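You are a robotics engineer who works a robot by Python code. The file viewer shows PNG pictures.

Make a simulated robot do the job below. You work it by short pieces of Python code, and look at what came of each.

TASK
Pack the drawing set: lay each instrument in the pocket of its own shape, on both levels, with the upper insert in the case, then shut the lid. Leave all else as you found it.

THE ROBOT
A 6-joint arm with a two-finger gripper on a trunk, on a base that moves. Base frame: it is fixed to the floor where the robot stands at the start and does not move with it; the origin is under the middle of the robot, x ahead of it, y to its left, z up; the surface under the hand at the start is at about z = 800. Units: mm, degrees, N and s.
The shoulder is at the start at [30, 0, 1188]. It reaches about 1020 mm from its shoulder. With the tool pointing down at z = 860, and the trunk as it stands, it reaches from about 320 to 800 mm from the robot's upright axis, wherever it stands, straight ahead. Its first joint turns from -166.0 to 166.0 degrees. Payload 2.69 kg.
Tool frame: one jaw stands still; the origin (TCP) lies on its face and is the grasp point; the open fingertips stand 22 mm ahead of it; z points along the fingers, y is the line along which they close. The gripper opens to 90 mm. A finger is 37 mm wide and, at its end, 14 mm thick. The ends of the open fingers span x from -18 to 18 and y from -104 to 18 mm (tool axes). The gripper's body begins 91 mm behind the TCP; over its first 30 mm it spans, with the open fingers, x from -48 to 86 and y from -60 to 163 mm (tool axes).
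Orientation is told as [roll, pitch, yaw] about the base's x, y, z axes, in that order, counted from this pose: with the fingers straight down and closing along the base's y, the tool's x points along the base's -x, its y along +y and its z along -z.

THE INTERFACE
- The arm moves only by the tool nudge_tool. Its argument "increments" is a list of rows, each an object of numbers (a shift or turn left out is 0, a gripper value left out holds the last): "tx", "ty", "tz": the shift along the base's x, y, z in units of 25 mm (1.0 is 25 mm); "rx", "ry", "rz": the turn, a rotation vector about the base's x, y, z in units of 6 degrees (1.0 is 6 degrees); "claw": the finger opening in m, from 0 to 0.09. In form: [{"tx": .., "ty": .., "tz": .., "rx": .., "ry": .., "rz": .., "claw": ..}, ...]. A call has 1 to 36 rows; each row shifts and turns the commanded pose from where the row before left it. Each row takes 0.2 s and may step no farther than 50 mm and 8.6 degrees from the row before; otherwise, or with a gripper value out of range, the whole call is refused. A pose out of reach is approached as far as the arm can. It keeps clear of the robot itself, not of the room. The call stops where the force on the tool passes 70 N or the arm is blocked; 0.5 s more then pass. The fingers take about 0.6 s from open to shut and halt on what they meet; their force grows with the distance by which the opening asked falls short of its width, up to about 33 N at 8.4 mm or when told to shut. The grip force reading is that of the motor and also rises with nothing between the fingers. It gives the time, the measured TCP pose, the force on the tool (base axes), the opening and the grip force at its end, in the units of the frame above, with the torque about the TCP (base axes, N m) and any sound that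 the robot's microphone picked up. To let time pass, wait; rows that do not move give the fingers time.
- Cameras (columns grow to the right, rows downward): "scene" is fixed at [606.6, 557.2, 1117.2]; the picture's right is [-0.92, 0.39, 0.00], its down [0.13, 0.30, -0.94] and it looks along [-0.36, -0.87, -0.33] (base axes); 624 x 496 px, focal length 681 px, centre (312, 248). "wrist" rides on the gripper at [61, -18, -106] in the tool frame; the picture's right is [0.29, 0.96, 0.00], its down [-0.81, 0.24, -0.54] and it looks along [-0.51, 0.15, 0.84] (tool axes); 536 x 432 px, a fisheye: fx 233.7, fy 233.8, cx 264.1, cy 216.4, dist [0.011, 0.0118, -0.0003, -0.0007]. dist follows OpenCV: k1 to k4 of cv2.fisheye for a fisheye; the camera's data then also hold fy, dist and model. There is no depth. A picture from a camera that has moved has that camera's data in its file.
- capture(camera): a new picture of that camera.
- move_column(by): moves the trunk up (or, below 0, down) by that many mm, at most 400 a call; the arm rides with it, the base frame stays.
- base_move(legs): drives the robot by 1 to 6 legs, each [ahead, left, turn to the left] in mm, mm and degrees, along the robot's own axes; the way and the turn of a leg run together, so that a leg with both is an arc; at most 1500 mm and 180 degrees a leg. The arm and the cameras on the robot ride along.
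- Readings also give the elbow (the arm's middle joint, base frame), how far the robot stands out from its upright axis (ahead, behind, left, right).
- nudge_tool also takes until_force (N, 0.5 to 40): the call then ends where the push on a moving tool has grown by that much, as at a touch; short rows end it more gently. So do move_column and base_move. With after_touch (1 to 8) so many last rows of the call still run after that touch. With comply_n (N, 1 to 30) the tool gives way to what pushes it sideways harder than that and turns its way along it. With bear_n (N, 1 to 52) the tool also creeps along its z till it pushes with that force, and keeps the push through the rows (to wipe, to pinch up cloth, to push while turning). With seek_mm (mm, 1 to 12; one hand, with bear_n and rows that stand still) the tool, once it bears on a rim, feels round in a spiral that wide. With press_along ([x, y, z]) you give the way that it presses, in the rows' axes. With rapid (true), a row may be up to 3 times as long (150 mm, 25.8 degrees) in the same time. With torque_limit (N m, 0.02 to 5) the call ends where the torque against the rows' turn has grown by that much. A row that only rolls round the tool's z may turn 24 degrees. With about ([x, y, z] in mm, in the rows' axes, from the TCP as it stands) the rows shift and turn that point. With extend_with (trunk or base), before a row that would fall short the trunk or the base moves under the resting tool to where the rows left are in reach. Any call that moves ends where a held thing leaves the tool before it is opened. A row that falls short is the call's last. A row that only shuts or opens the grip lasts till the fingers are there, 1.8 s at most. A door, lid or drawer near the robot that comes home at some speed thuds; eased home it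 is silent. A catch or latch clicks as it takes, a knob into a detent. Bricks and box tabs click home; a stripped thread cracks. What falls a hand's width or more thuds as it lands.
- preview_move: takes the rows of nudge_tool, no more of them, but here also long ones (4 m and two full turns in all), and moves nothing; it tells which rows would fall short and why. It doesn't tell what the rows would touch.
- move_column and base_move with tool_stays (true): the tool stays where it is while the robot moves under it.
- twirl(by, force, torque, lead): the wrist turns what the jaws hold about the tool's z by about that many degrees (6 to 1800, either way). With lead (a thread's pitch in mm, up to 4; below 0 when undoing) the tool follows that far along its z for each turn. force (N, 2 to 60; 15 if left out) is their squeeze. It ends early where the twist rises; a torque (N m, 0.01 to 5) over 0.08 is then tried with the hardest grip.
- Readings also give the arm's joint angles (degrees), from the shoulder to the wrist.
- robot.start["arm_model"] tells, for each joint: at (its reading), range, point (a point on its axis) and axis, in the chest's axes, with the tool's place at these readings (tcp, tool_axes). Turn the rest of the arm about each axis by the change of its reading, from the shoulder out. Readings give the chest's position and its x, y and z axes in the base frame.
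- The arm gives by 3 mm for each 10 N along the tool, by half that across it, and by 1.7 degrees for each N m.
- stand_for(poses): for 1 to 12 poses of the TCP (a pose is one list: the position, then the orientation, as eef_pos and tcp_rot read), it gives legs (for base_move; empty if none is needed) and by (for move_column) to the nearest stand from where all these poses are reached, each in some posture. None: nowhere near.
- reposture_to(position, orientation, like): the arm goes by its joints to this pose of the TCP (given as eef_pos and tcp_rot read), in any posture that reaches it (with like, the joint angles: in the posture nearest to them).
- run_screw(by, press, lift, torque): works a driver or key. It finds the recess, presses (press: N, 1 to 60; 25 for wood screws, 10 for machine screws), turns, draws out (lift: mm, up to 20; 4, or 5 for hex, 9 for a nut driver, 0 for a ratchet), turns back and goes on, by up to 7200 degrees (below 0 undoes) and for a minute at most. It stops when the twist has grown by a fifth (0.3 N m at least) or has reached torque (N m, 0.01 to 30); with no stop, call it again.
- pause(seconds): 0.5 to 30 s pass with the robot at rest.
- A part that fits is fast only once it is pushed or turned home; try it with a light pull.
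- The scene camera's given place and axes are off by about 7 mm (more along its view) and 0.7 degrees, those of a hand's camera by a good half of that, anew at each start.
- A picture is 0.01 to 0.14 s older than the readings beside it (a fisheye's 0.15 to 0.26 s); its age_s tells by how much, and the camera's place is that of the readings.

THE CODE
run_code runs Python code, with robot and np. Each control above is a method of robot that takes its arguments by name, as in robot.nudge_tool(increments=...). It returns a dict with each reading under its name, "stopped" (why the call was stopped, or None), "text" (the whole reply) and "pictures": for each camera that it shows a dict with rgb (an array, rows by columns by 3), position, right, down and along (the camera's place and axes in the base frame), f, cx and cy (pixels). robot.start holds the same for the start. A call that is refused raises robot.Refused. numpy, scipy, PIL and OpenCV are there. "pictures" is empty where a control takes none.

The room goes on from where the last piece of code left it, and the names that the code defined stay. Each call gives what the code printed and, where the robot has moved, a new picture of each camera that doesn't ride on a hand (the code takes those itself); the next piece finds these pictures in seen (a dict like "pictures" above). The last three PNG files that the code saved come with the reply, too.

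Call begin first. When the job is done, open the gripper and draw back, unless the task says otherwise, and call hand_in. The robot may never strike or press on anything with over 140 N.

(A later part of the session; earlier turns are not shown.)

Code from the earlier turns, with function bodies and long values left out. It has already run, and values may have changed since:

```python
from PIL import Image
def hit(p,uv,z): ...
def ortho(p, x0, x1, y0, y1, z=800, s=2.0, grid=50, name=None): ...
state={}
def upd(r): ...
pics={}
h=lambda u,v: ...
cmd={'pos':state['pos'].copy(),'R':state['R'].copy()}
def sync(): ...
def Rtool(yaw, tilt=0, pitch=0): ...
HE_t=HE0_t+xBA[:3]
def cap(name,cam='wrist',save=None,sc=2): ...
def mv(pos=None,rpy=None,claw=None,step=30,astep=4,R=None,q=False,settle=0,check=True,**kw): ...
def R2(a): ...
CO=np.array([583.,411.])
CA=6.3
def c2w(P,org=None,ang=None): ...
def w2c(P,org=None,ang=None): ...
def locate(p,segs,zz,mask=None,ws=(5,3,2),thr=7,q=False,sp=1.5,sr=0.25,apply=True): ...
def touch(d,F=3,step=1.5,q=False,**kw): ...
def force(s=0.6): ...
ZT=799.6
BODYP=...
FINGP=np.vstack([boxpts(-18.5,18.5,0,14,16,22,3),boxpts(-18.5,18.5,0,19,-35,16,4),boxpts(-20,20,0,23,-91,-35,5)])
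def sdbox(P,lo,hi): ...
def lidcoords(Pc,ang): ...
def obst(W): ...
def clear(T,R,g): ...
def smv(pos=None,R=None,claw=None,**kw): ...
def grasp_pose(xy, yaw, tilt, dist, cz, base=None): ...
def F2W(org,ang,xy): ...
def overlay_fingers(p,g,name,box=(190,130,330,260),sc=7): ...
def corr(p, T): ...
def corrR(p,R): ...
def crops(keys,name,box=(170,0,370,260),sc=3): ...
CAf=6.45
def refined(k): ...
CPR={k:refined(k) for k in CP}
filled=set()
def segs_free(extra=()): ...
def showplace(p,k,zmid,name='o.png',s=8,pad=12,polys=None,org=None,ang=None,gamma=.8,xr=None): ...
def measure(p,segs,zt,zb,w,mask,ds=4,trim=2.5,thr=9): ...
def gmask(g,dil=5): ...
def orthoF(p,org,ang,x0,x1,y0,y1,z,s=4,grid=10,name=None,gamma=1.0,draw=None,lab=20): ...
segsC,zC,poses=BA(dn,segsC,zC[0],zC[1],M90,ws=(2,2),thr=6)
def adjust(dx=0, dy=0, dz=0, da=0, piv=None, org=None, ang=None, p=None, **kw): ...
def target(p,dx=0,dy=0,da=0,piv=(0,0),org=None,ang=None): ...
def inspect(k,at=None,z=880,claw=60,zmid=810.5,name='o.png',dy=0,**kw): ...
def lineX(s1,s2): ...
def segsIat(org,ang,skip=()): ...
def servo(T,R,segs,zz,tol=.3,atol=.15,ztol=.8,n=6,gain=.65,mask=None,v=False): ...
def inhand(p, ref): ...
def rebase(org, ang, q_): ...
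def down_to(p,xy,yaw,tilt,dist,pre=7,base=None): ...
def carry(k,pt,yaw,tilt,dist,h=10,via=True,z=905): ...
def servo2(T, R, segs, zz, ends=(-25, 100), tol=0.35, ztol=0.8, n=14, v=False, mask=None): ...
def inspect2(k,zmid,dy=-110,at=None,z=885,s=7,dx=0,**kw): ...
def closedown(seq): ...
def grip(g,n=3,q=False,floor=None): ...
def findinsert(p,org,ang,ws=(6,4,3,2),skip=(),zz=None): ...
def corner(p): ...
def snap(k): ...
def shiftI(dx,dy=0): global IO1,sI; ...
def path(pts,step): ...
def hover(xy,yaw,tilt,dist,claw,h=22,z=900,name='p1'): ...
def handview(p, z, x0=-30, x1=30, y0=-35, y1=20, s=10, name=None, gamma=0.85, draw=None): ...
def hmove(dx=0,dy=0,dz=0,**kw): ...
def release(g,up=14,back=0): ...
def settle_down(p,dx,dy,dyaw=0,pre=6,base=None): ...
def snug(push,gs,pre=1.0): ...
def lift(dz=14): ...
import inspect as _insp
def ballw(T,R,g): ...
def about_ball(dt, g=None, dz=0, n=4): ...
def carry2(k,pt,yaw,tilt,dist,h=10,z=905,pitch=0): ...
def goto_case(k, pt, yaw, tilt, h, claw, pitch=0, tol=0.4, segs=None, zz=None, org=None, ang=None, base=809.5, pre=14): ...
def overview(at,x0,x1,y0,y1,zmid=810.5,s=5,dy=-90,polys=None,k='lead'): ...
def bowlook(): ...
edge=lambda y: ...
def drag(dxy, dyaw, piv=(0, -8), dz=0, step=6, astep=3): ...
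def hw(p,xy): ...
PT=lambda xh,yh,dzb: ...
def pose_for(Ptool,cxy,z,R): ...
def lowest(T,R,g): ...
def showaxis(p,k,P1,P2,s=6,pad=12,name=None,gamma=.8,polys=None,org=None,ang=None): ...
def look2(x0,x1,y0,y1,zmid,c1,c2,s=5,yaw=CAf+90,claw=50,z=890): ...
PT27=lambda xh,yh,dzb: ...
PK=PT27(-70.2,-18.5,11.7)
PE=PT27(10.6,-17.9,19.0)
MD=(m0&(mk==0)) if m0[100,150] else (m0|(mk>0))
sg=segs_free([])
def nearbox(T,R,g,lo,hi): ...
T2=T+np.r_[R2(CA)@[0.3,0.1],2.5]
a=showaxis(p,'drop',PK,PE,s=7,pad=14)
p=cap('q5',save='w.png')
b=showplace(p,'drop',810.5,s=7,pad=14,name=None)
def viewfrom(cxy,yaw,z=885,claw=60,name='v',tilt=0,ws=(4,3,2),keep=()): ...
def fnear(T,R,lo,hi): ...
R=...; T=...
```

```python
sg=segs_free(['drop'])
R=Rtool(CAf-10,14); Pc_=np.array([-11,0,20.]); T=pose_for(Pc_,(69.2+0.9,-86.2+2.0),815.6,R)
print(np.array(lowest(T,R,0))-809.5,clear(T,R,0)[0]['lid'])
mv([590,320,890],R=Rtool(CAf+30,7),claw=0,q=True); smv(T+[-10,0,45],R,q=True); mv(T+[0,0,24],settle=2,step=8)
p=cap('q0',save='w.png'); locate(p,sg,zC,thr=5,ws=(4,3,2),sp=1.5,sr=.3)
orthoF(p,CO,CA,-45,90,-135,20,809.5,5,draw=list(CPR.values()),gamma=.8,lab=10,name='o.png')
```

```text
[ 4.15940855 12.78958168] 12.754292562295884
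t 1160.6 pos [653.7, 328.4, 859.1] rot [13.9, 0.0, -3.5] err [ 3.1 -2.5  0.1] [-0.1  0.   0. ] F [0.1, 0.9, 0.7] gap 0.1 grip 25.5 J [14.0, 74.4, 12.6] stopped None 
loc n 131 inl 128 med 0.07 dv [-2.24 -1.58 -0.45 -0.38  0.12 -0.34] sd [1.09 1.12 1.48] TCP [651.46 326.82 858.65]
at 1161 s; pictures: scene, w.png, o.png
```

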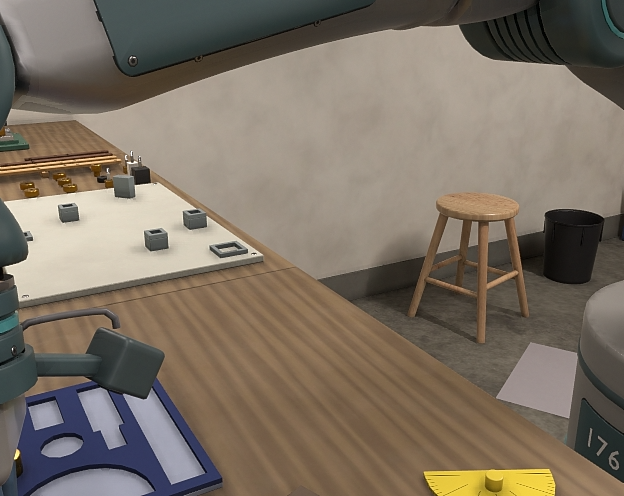

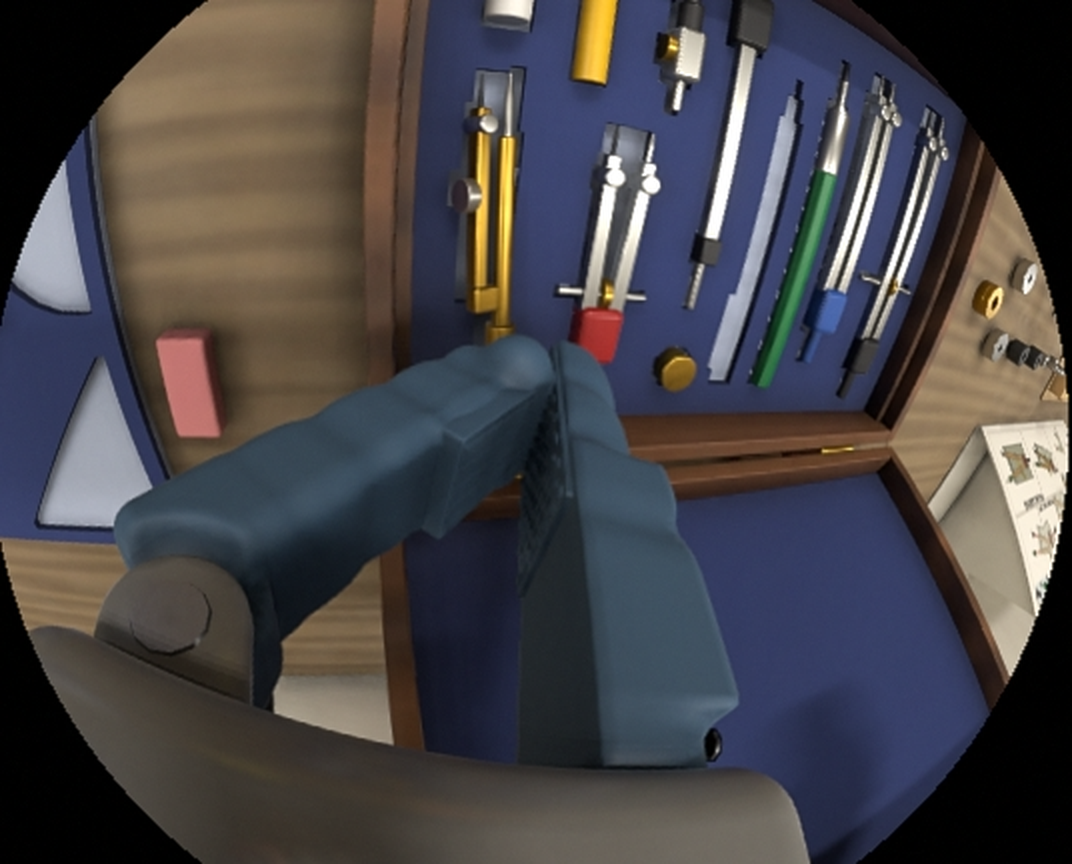

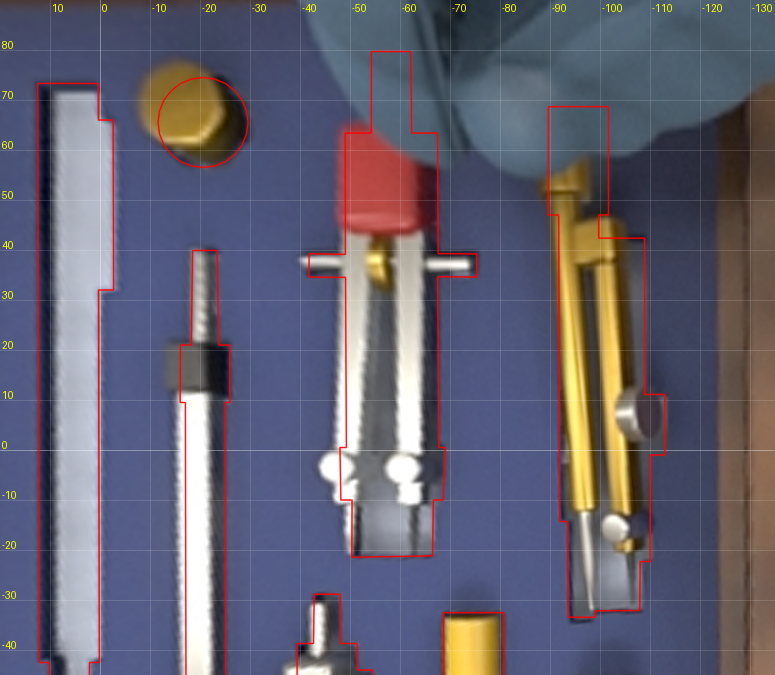

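```python
sg=segs_free([])
q_=dict(p); locate(q_,sg,zC,thr=5,ws=(3,2,2),sp=1.5,sr=.3)
mv(corr(q_,T+[0,0,11]),R=corrR(q_,R),q=True,step=6,settle=2)
p=servo2(T+[0,0,11],R,sg,zC,ends=(-18,18),tol=.5,n=3)
r=touch([0,0,-11.3],2.5,1.5)
ims=[]; dv=np.r_[R2(CA)@[-0.42,-0.91],0]
def shot(x0=-40,x1=75,y0=-120,y1=-45,z=812,s=6):
    p=cap('n1'); locate(p,sg,zC,thr=5,ws=(3,2,2),q=True); ims.append(orthoF(p,CO,CA,x0,x1,y0,y1,z,s,draw=list(CPR.values()),gamma=.8,lab=10))
    W=p['tcp']+p['R']@Pc_; print(w2c(W).round(1),round(W[2]-809.5,1),state['r']['ft_force']); return p
p=shot()
mv(cmd['pos']+dv*3.5,q=True,step=1,settle=2,check=False); p=shot()
Image.fromarray(np.hstack(ims)).save('o.png')
```

```text
loc n 171 inl 158 med 0.08 dv [-2.36 -1.18 -0.77 -0.42 -0.01 -0.44] sd [0.23 0.12 0.33] TCP [651.34 327.22 858.33]
  servo 1 worst 0.52 [ 0.48 -0.26 -0.78] [ 0.14  0.09 -0.16] F [-0.1, 0.6, 0.4]
touch [652.8, 332.3, 836.3] [14.3, 0.0, -3.0] F [-0.6, -0.5, 0.4] gap 0.1 stopped 
[ 70.2 -84.5] 6.3 [-0.6, -0.5, 0.4]
[ 69.6 -86.9] 6.6 [0.3, -0.1, 0.3]
at 1166 s; pictures: scene, o.png
```

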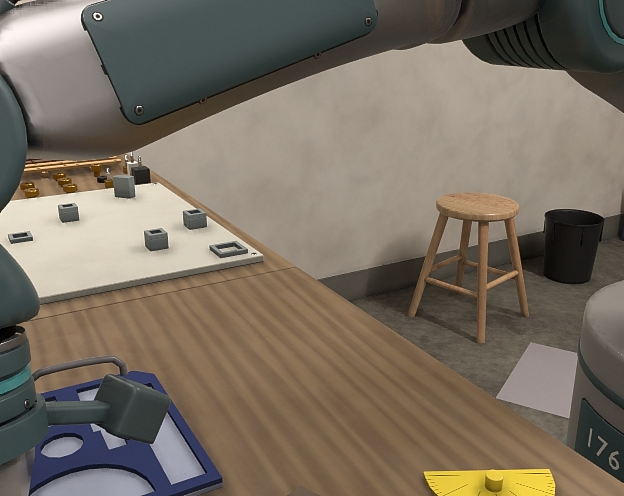

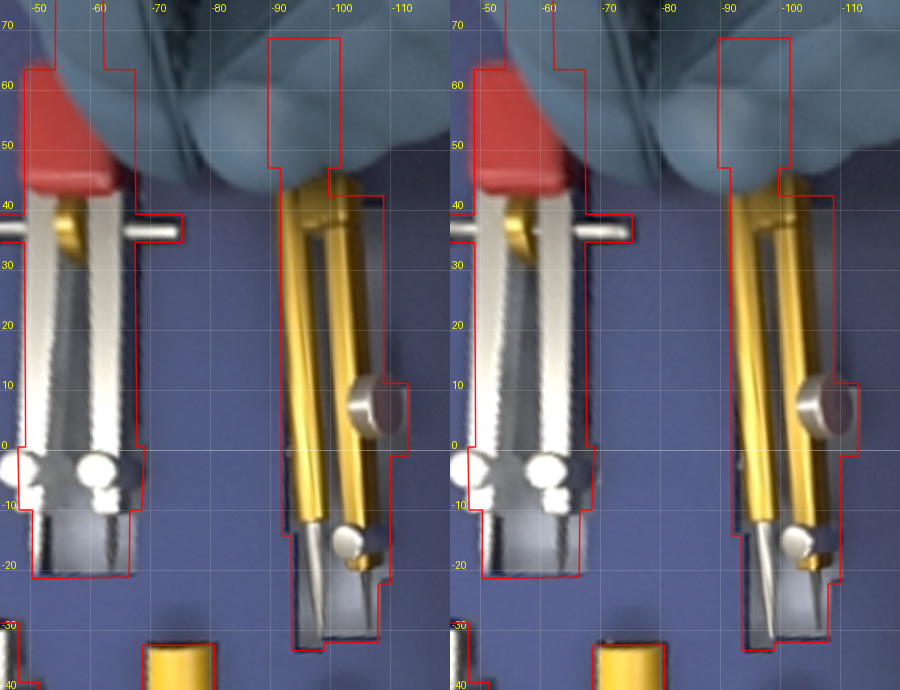

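```python
ims=[]
mv(cmd['pos']+dv*2.5+[0,0,-.6],q=True,step=1,settle=2,check=False); p=shot()
mv(cmd['pos']+dv*1.8,q=True,step=1,settle=2,check=False); p=shot()
Image.fromarray(np.hstack(ims)).save('o.png')
```

```text
[ 68.5 -89.3] 6.7 [0.3, -0.1, 0.5]
[ 70.  -88.1] 3.8 [0.1, -1.3, -0.1]
at 1168 s; pictures: scene, o.png
```

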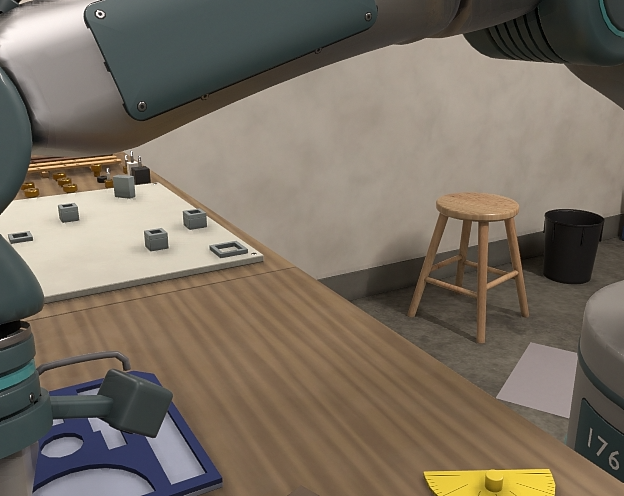

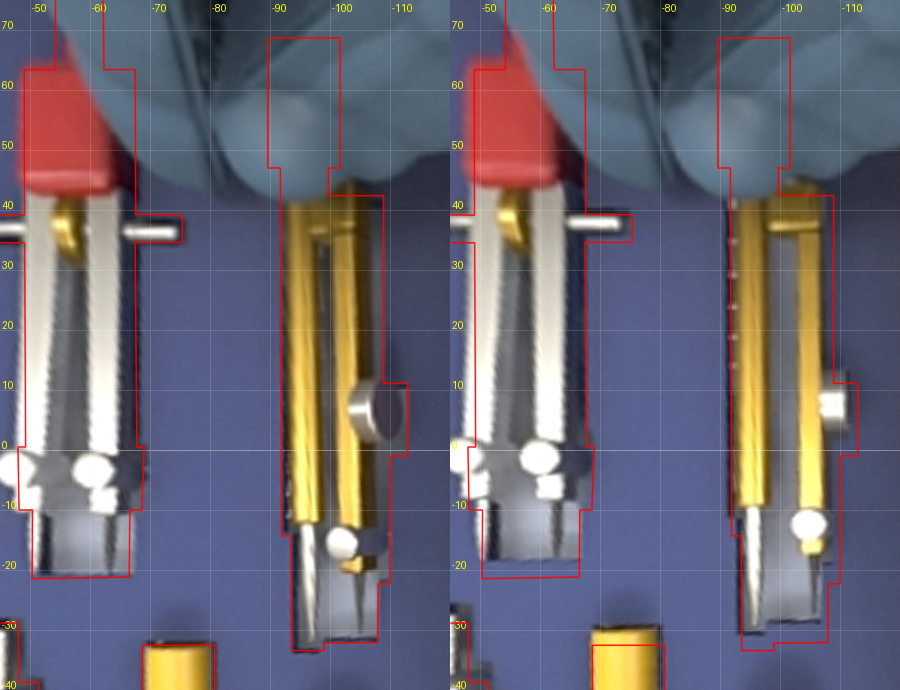

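```python
hmove(dz=16,step=4,settle=0); mv(cmd['pos']+[-25,0,35],q=True)
mv([575,330,895],R=Rtool(CAf+50,0),q=True)
look2(-45,80,-125,-40,810.5,(15,-100),(15,-170),s=6,z=885,claw=55)
```

```text
loc n 105 inl 87 med 0.14 dv [ 3.12  1.46 -6.39  0.96  1.49  0.46] sd [0.59 0.49 0.52] TCP [586.82 370.76 878.51]
loc n 124 inl 119 med 0.08 dv [-2.53 -0.42 -0.11 -0.13 -0.03 -0.44] sd [0.39 0.18 0.86] TCP [589.97 298.48 884.29]
[  21.8 -104.6] 172.2
[  13.4 -174.8] 179.8
at 1177 s; pictures: scene, o.png
```

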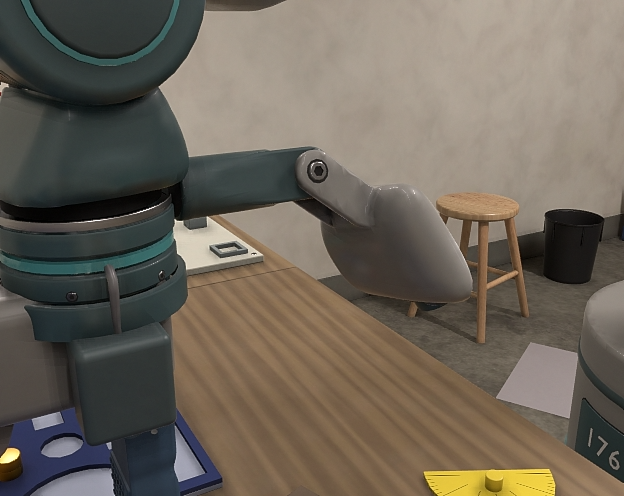

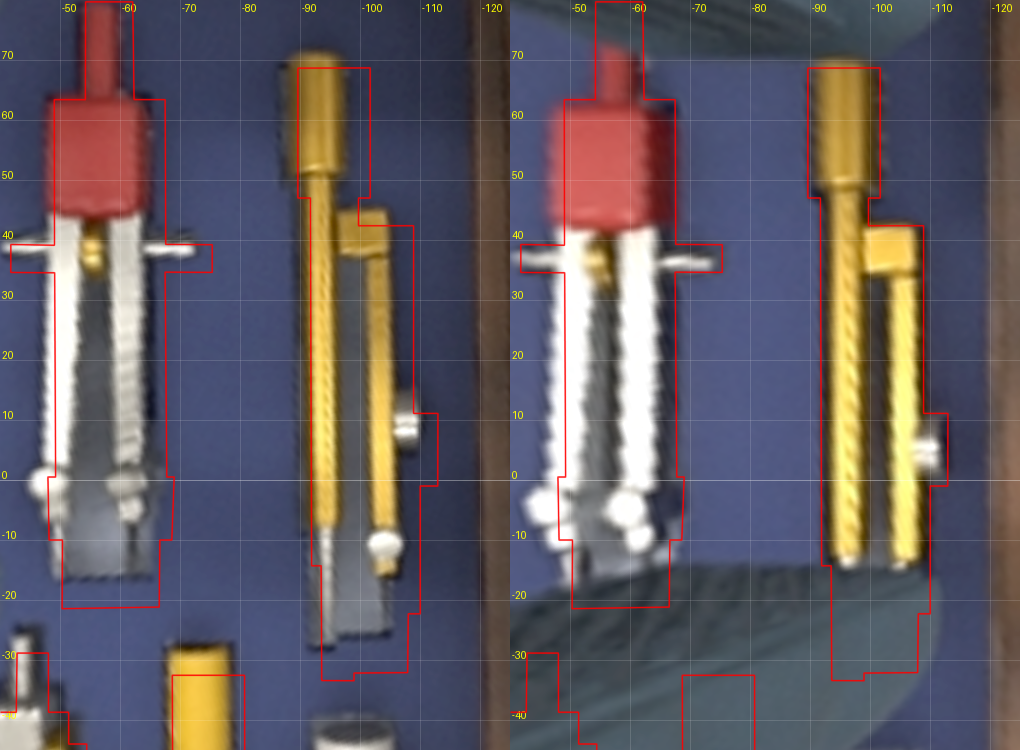

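```python
filled.add('drop')
mv([570,310,900],R=Rtool(CAf+45),q=True)
look2(-45,80,-125,-40,810.5,(-15,-20),(-15,-175),s=6,z=880,claw=60,yaw=CAf)
```

```text
loc n 107 inl 106 med 0.07 dv [-0.03  0.29  0.11  0.01  0.06 -0.36] sd [0.54 0.18 0.38] TCP [631.07 410.99 879.21]
loc n 145 inl 142 med 0.09 dv [-0.68 -0.91 -2.01 -0.06  0.07 -0.34] sd [1.06 1.69 1.78] TCP [646.42 256.69 878.59]
[-14.4 -24.3] 174.8
[ -16.4 -179.5] 173.9
at 1185 s; pictures: scene, o.png
```

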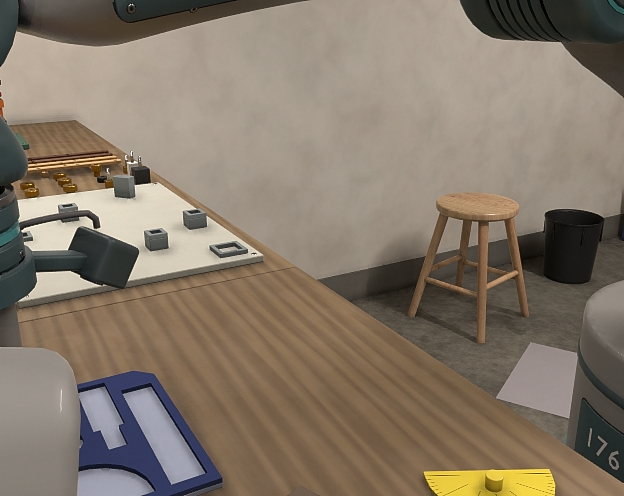

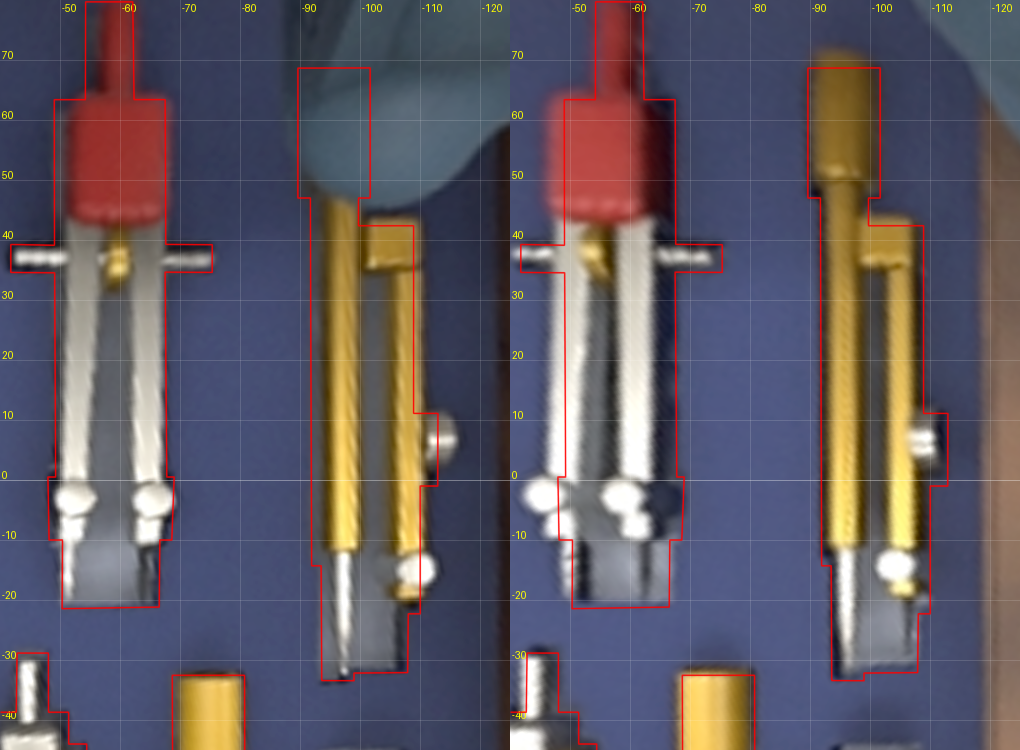

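```python
mv([480,300,940],R=Rtool(CAf),claw=20,q=True)
r=upd(robot.base_move(legs=[[45,330,0]])); sync(); print(r['robot x, y, heading'],r['stopped'],r['eef_pos'])
smv([560,680,930],Rtool(-30),q=True)
R=Rtool(-75,-15); smv([690,660,890],R,settle=2)
p=cap('r1',save='w.png')
ortho(p,560,860,430,760,804.6,3,name='o.png',grid=25)
```

```text
[-60.7, 428.2, 0.3] None [522.6, 617.3, 940.4]
Traceback (most recent call last):
  File "code177", line 4, in <module>
    R=Rtool(-75,-15); smv([690,660,890],R,settle=2)
                      ~~~^^^^^^^^^^^^^^^^^^^^^^^^^^
  File "code29", line 44, in smv
    if (b and min(b.values())<8) or (f and min(f.values())<3): raise Short('clearance %s %s'%(b,f))
                                                               ^^^^^^^^^^^^^^^^^^^^^^^^^^^^^^^^^^^^
Short: clearance {'wall': -28.1} {}
at 1192 s; pictures: scene
```

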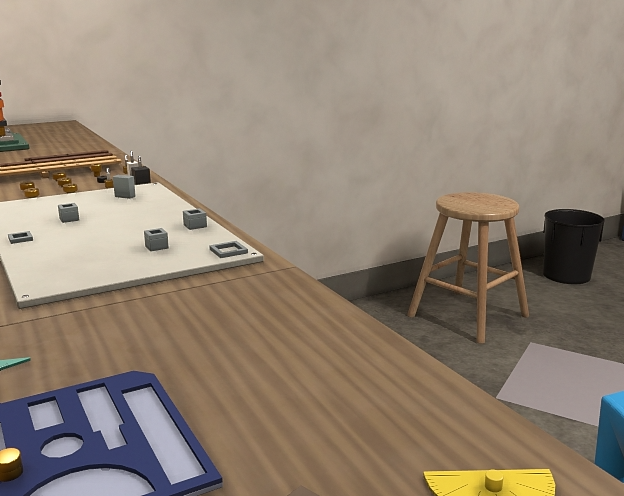

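```python
smv([520,660,940],Rtool(70),q=True); smv([560,700,930],Rtool(165),q=True)
smv([650,700,900],Rtool(165),settle=2)
p=cap('r1',save='w.png')
ortho(p,560,860,430,760,804.6,3,name='o.png',grid=25); print(p['position'])
```

```text
t 1203.9 pos [649.9, 702.0, 900.3] rot [0.0, -0.2, 164.8] err [-0.1  2.   0.3] [ 0.1  0.2 -0.2] F [0.4, 0.6, -0.5] gap 20.2 grip 0.1 J [0.0, 82.4, -143.0] stopped None 
[ 715.58149202  704.11069817 1005.91673506]
at 1204 s; pictures: scene, w.png, o.png
```

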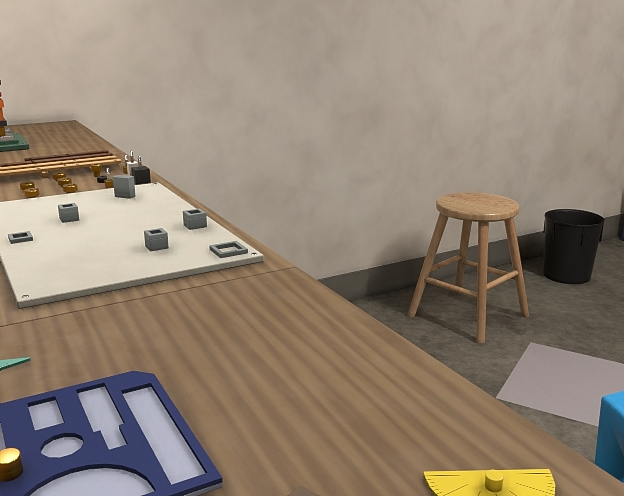

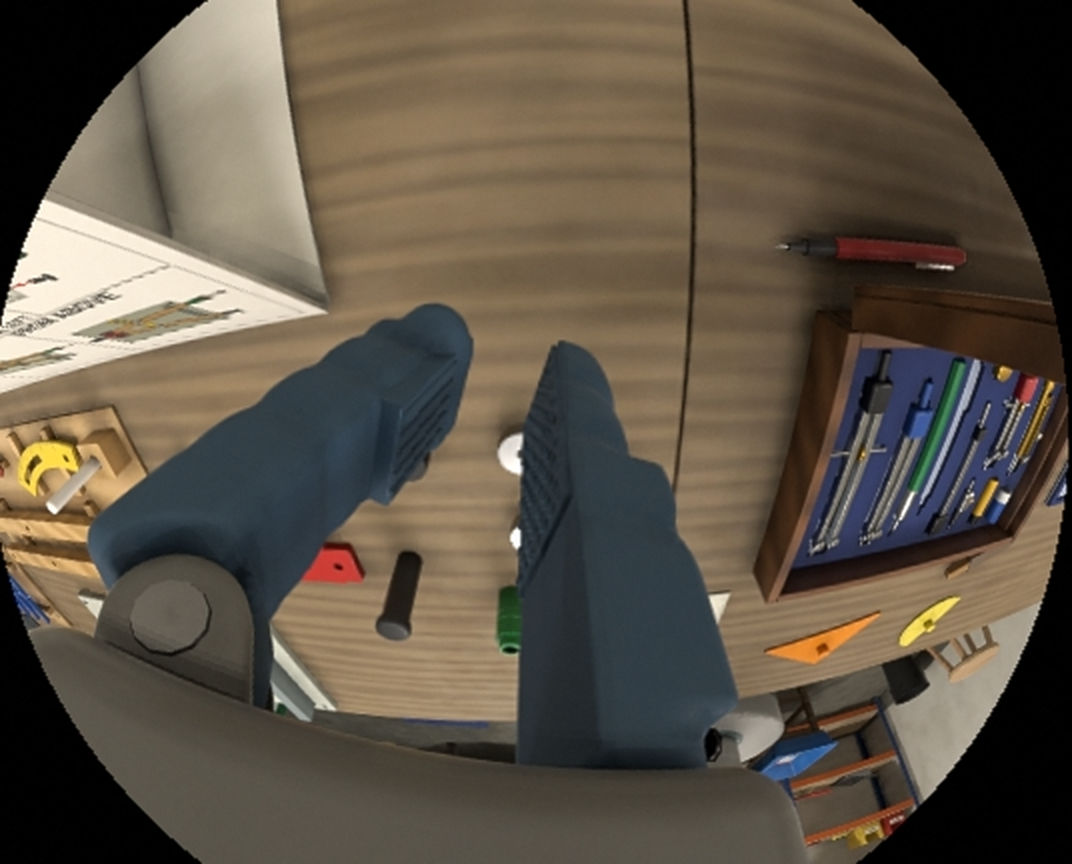

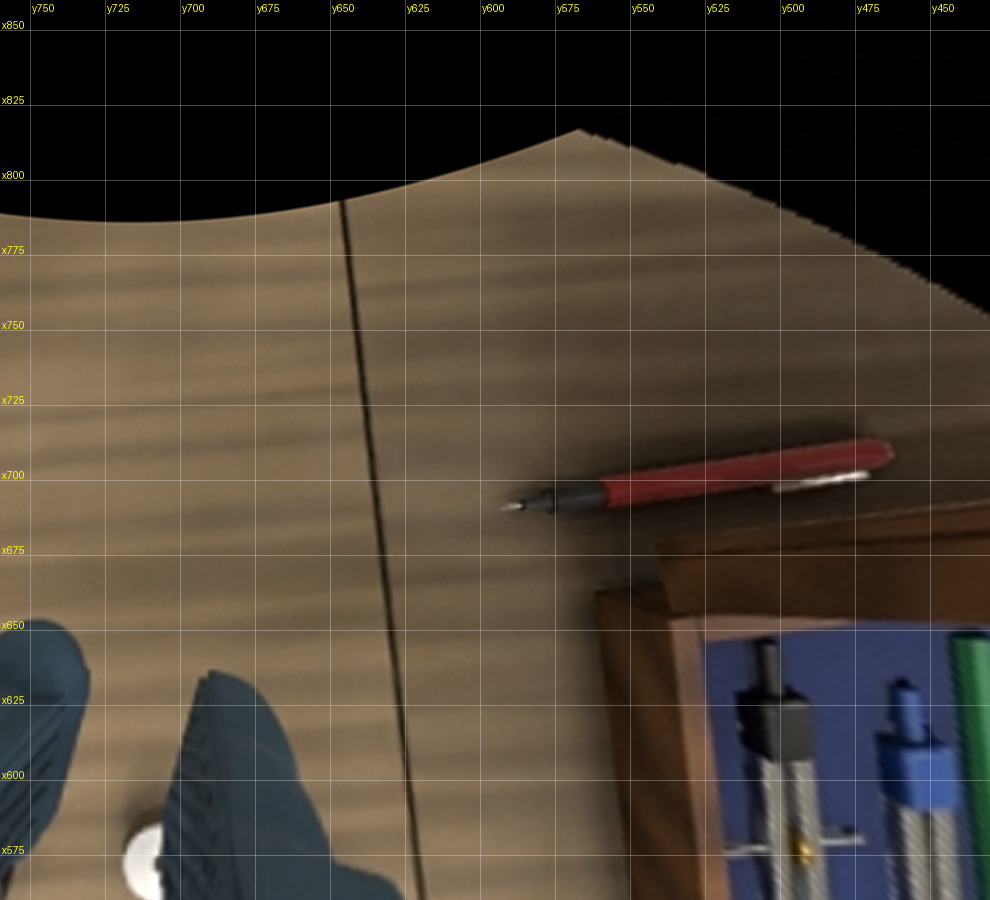

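```python
p=pics['r1']
for n_,uv in (('poster corner',(326,312)),('poster base far',(0,392)),('card back',(276,0))):
    w_=hit(p,h(*uv),ZT); print(n_,w_.round(0),w2c(w_).round(0))
print(w2c([690.5,593]),w2c([709.5,463]))
import collections
for lo,hi in ((-100,-88),(-130,-100),(-170,-130),(-220,-170),(-300,-220)):
    m=(BODYP[:,2]>=lo)&(BODYP[:,2]<=hi)
    for a_,b_ in ((-80,-40),(-40,40),(40,90),(90,170)):
        q=BODYP[m&(BODYP[:,1]>=a_)&(BODYP[:,1]<b_)]
        if len(q): print((lo,hi),(a_,b_),q[:,0].min().round(),q[:,0].max().round(),end=' | ')
    print()
for tl,pt_ in ((35,0),(40,-3)):
  for yc in (160,170,180,190,200):
    R=Rtool(CAf-88,tl,pt_); T=np.r_[c2w((128+8,yc)),ZT+1.5]-22*R[:,2]; b_,f_=clear(T,R,0)
    print(tl,pt_,yc,{k:round(float(v),1) for k,v in b_.items() if v<25},{k:round(float(v),1) for k,v in f_.items() if v<12})
```

```text
poster corner [649. 803. 800.] [108. 383.]
poster base far [ 609. 1155.  800.] [107. 736.]
card back [802. 818. 800.] [262. 381.]
[126.82244733 169.10445545] [131.44224504  37.80457933]
(-100, -88) (-80, -40) -48.0 30.0 | (-100, -88) (-40, 40) -48.0 86.0 | (-100, -88) (90, 170) -35.0 35.0 | 
(-130, -100) (-80, -40) -48.0 30.0 | (-130, -100) (-40, 40) -48.0 86.0 | (-130, -100) (90, 170) -35.0 35.0 | 
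(-170, -130) (-80, -40) -48.0 36.0 | (-170, -130) (-40, 40) -48.0 86.0 | (-170, -130) (90, 170) -35.0 35.0 | 
(-220, -170) (-80, -40) -49.0 49.0 | (-220, -170) (-40, 40) -60.0 60.0 | (-220, -170) (40, 90) -19.0 19.0 | (-220, -170) (90, 170) -35.0 35.0 | 
(-300, -220) (-80, -40) -49.0 49.0 | (-300, -220) (-40, 40) -60.0 60.0 | (-300, -220) (40, 90) -19.0 19.0 | 
35 0 160 {'lid': -10.7, 'left': 24.6} {'lid': -2.0, 'back': -1.0, 'left': -2.1, 'table': 1.5}
35 0 170 {'lid': -5.8, 'left': 24.6} {'lid': 7.8, 'back': 9.0, 'left': 7.7, 'table': 1.5}
35 0 180 {'lid': 4.0, 'left': 24.6} {'table': 1.5}
35 0 190 {'lid': 13.8, 'left': 24.6} {'table': 1.5}
35 0 200 {'lid': 19.5} {'table': 1.5}
40 -3 160 {'lid': -8.2, 'left': 15.6} {'lid': 0.3, 'back': -0.7, 'left': -1.3, 'table': -2.0}
40 -3 170 {'lid': 1.8, 'left': 16.1} {'lid': 10.2, 'back': 9.3, 'left': 8.7, 'table': -2.0}
40 -3 180 {'lid': 11.8, 'left': 16.5} {'table': -2.0}
40 -3 190 {'lid': 21.8, 'left': 17.0} {'table': -2.0}
40 -3 200 {'left': 19.5} {'table': -2.0}
at 1204 s; pictures: none, as the robot has not moved
```

```python
_obst0=obst
POST=(np.array([649.,803.]),6.45)
def obst(W):
    d=_obst0(W); Q=np.c_[(W[:,:2]-POST[0])@R2(POST[1]),W[:,2]]
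    d['poster']=sdbox(Q,[-8,-5,790],[165,400,1150]).min(); return d
smv([560,680,930],Rtool(140),q=True); smv([520,620,930],Rtool(CAf),claw=0,q=True)
R=Rtool(CAf); T=np.r_[c2w((20,140.3+5)),822]-22*R[:,2]
smv(T+[0,0,40],R,q=True); mv(T+[0,0,22],settle=2,step=8)
p=cap('k0',save='w.png'); sg=segs_free([]); locate(p,sg,zC,thr=5,ws=(6,4,3,2),sp=3,sr=.4)
orthoF(p,CO,CA,-100,100,-20,170,809.5,4,draw=list(CPR.values()),gamma=.8,lab=20,name='o.png')
```

```text
t 1215.2 pos [583.8, 556.0, 866.8] rot [-0.1, 0.2, 6.2] err [-3.1 -1.6  0.8] [-0.1  0.2 -0.2] F [0.9, -0.3, -0.2] gap 0.0 grip 23.1 J [0.0, 62.2, 5.5] stopped None 
loc n 117 inl 117 med 0.08 dv [-0.66  2.23 -0.57  0.27 -0.16 -0.23] sd [1.64 0.94 1.81] TCP [583.14 558.23 866.23]
at 1215 s; pictures: scene, w.png, o.png
```

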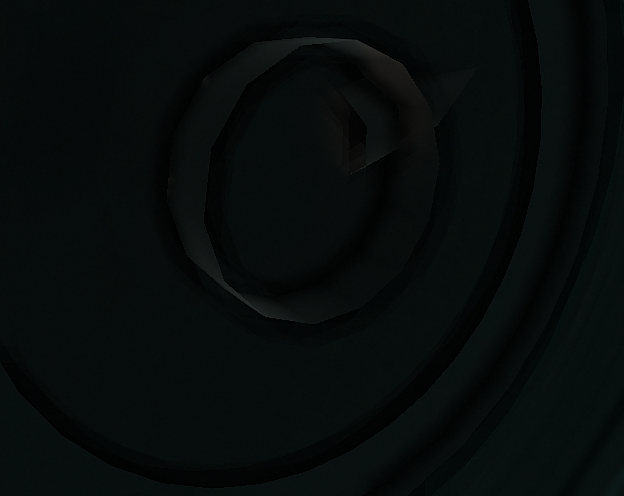

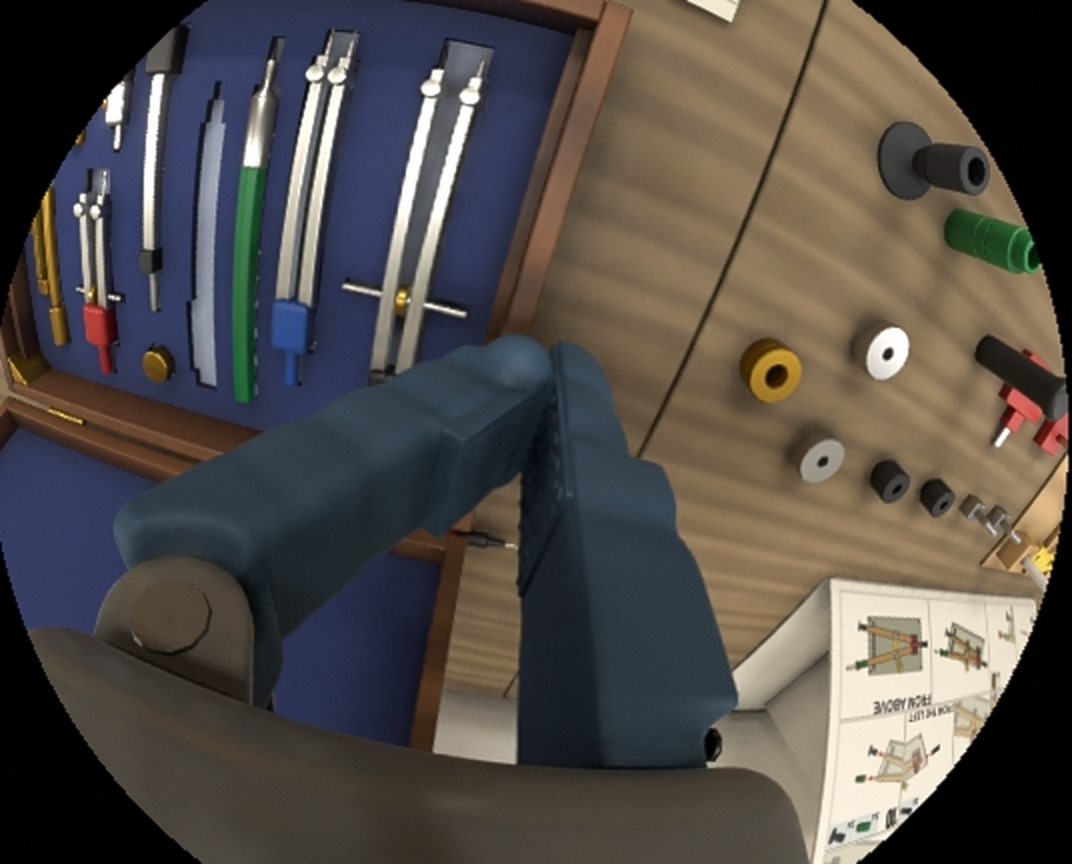

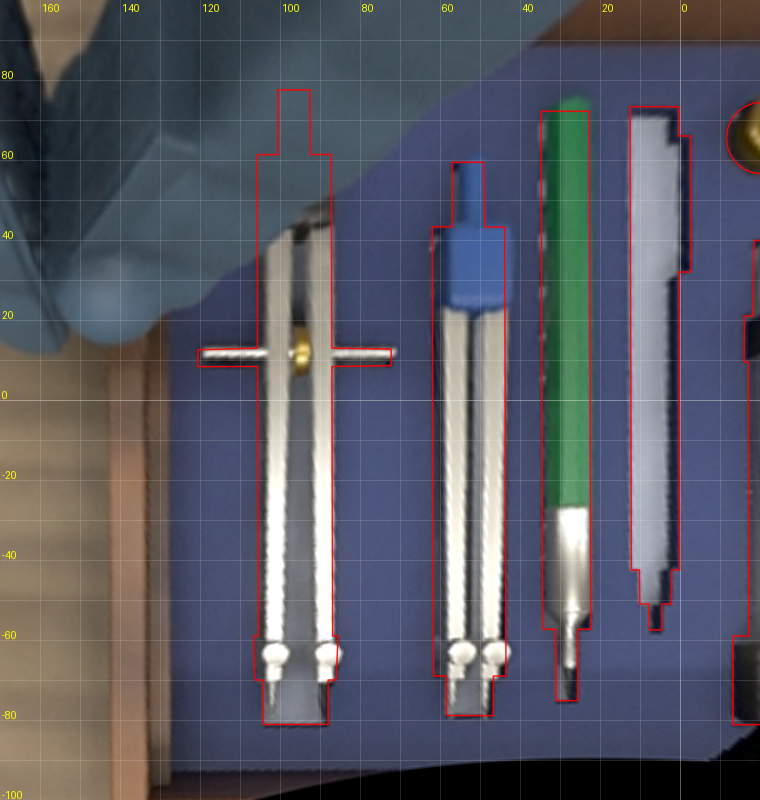

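```python
mv(corr(p,T+[0,0,12]),R=corrR(p,R),q=True,step=6,settle=1); r=touch([0,0,-11],3,2)
uy=np.r_[R2(CA)@[0,1],0]; ux=np.r_[R2(CA)@[1,0],0]
r=touch(-uy*15,14,1.5); print(force())
p=cap('k1',save='w.png'); q_=dict(p); locate(q_,sg,zC,thr=5,ws=(12,8,5,3,2),sp=10,sr=2); print(w2c(p['tcp']),w2c(q_['tcp']))
```

```text
touch [588.4, 555.8, 844.7] [0.1, 0.2, 6.6] F [-0.3, 1.0, 0.1] gap 0.0 stopped 
touch [590.1, 545.7, 846.4] [0.1, -0.2, 6.7] F [-1.3, 10.6, 3.2] gap 0.0 stopped 
(array([-1. ,  9.7,  2.4]), array([ 0.15,  0.04, -0.01]))
loc n 115 inl 114 med 0.07 dv [-5.03  8.96  1.85  0.48 -0.33  0.16] sd [2.76 1.03 2.58] TCP [584.97 553.36 847.55]
[ 21.59628379 131.82625128] [ 17.57583714 141.28432401]
at 1221 s; pictures: scene, w.png
```

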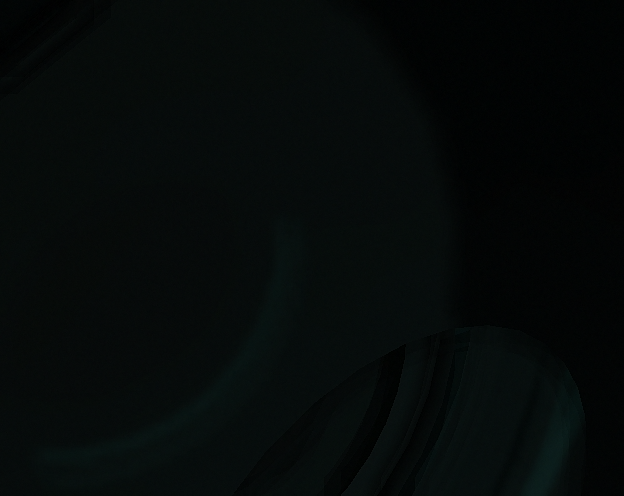

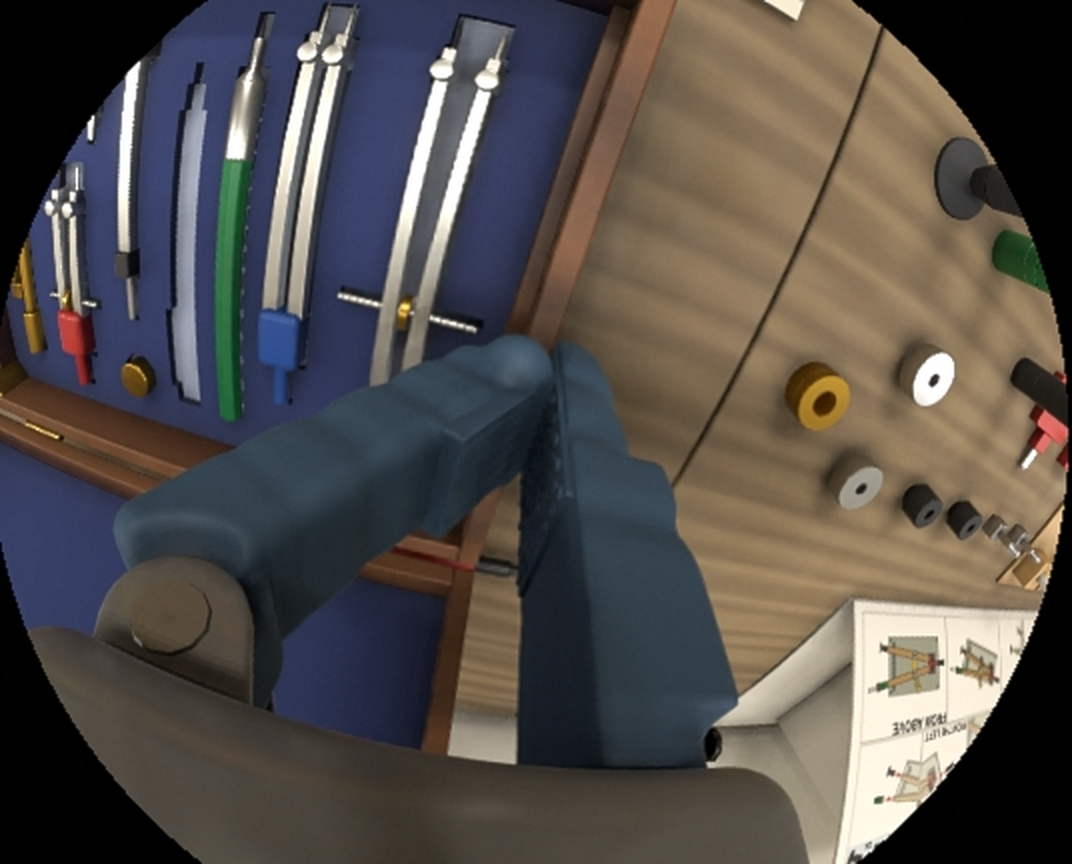

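```python
r=touch(-uy*26,10,1.5); print(force())
mv(cmd['pos']+uy*5,q=True,step=2,settle=1,check=False); mv(cmd['pos']+[0,0,45],q=True,check=False,settle=1)
CO0,CA0,CAf0,segsC0=np.array(CO,float).copy(),CA,CAf,segsC
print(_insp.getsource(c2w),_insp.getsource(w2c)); print(segsC[0]); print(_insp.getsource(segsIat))
```

```text
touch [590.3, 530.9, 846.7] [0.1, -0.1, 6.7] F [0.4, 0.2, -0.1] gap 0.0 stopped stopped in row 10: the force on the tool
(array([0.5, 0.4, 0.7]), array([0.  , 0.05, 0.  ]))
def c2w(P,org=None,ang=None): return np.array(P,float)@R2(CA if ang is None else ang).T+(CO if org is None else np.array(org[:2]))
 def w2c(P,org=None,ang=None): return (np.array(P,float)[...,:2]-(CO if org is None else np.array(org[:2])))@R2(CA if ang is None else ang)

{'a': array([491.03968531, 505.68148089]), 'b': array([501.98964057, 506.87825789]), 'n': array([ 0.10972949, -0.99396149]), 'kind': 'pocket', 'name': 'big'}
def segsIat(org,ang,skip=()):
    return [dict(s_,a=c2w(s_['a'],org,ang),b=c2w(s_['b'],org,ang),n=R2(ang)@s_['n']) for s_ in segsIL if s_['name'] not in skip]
at 1226 s; pictures: scene
```

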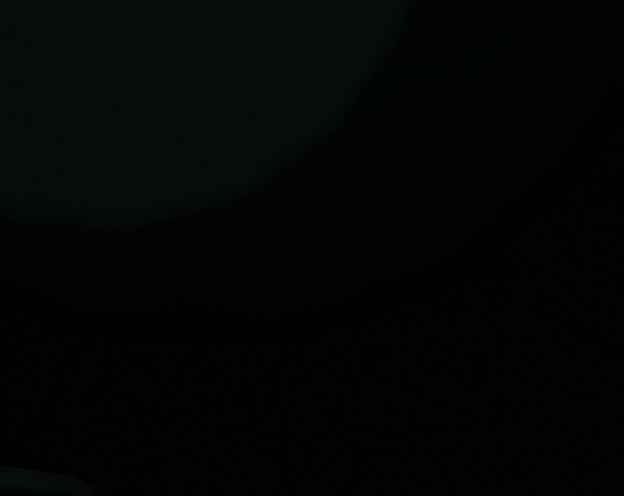

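```python
segsCL=[dict(s_,a=w2c(s_['a']),b=w2c(s_['b']),n=R2(-CA)@s_['n']) for s_ in segsC0]
def setcase(org,ang):
    global CO,CA,CAf,segsC
    CO=np.array(org,float); CA=float(ang); CAf=CA+0.15
    segsC=[dict(s_,a=c2w(s_['a']),b=c2w(s_['b']),n=R2(CA)@s_['n']) for s_ in segsCL]
def findcase(p,ws=(8,5,3,2),sp=5,sr=1.0):
    q_=dict(p); q_.pop('tcp0',None); q_.pop('R0',None)
    locate(q_,segs_free([]),zC,thr=5,ws=ws,sp=sp,sr=sr)
    setcase(*rebase(CO,CA,q_)); print('case',CO.round(1),round(CA,2),'moved',(R2(-CA0)@(CO-CO0)).round(1))
setcase(CO0-uy[:2]*22,CA0)
R=Rtool(CAf); smv([590,380,900],R,claw=60,settle=2,q=True)
p=cap('k2',save='w.png'); findcase(p)
orthoF(p,CO,CA,-120,110,-200,150,809.5,3,draw=list(CPR.values()),gamma=.8,lab=20,name='o.png')
```

```text
loc n 68 inl 59 med 0.14 dv [-7.89 -1.76  2.64 -0.09 -1.1  -0.55] sd [1.68 0.68 2.06] TCP [577.01 379.04 902.24]
case [593.2 391. ] 6.85 moved [  7.9 -21. ]
at 1228 s; pictures: scene, w.png, o.png
```

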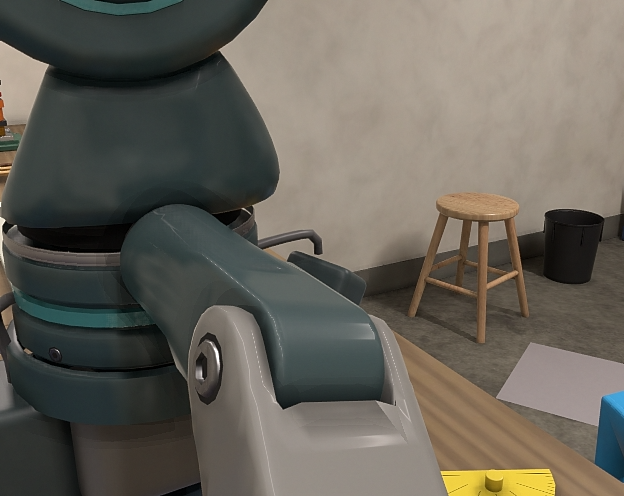

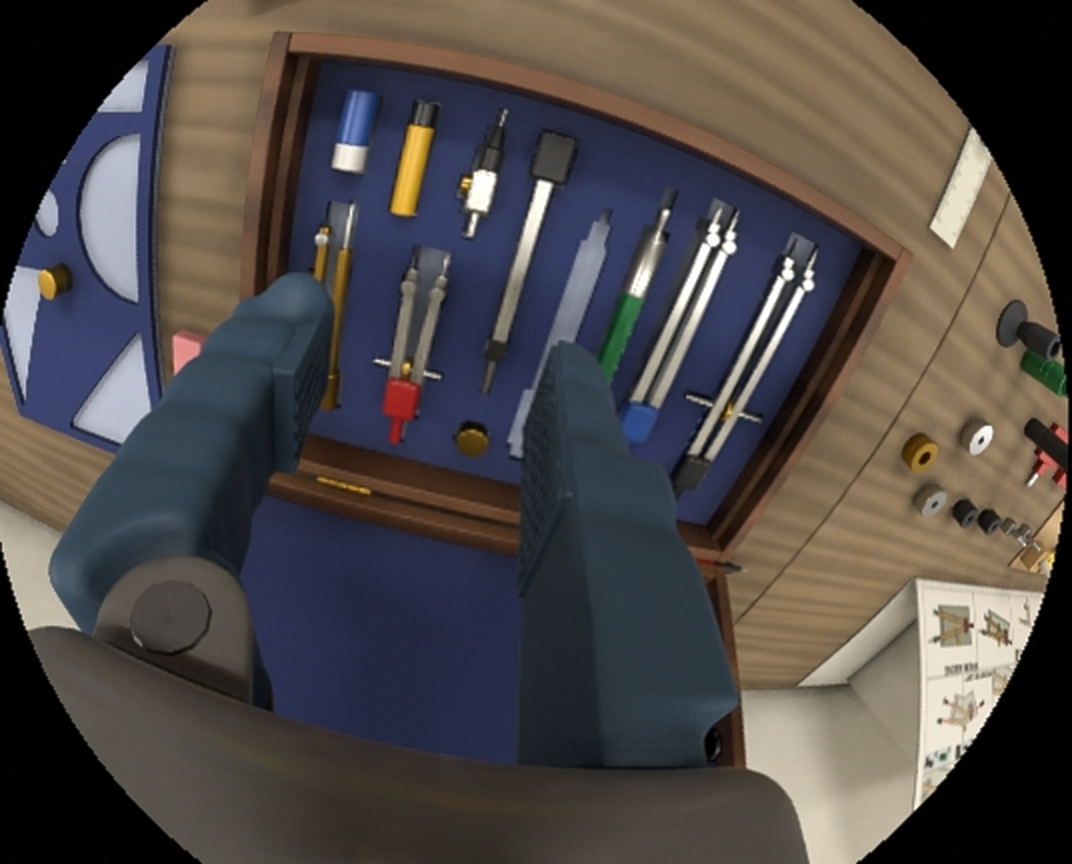

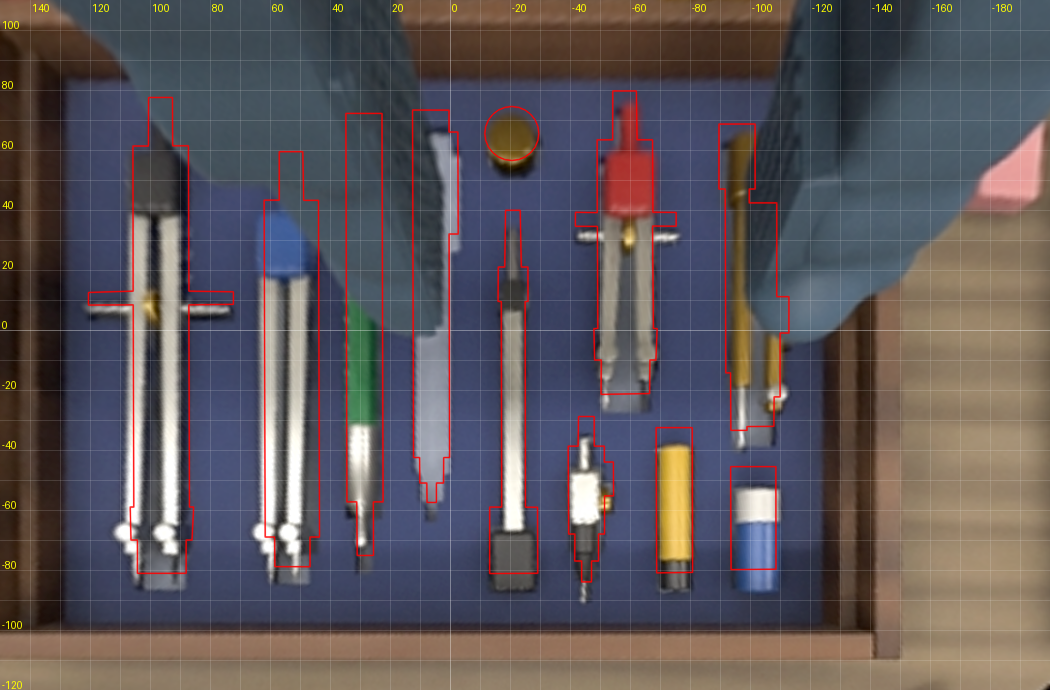

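```python
def findcase(p,ws=(6,4,3,2),sp=3,sr=.2,segs=None):
    q_=dict(p); q_.pop('tcp0',None); q_.pop('R0',None)
    locate(q_,segsC if segs is None else segs,zC,thr=5,ws=ws,sp=sp,sr=sr)
    setcase(*rebase(CO,CA,q_)); print('case',CO.round(1),round(CA,2),'moved',(R2(-CA0)@(CO-CO0)).round(1))
setcase(c2w((-5.5,0)),CA+0.2); findcase(p); findcase(p,ws=(3,2,2))
orthoF(p,CO,CA,-120,110,-200,150,809.5,3,draw=list(CPR.values()),gamma=.8,lab=20,name='o.png')
print(w2c([690.5,593]),w2c([709.5,463]))
```

```text
loc n 463 inl 209 med 0.46 dv [-2.64  3.46 -3.82 -1.74 -1.62  0.16] sd [0.28 0.21 0.15] TCP [582.26 384.26 895.78]
case [590.4 386.8] 6.89 moved [  4.7 -24.8]
loc n 207 inl 125 med 0.3 dv [-1.8   0.45  4.81  0.    0.06  0.47] sd [0.38 0.33 0.18] TCP [583.1  381.25 904.41]
case [592.2 386.3] 6.42 moved [  6.5 -25.5]
[120.73625581 194.38466396] [125.08839126  63.07564326]
at 1228 s; pictures: o.png
```

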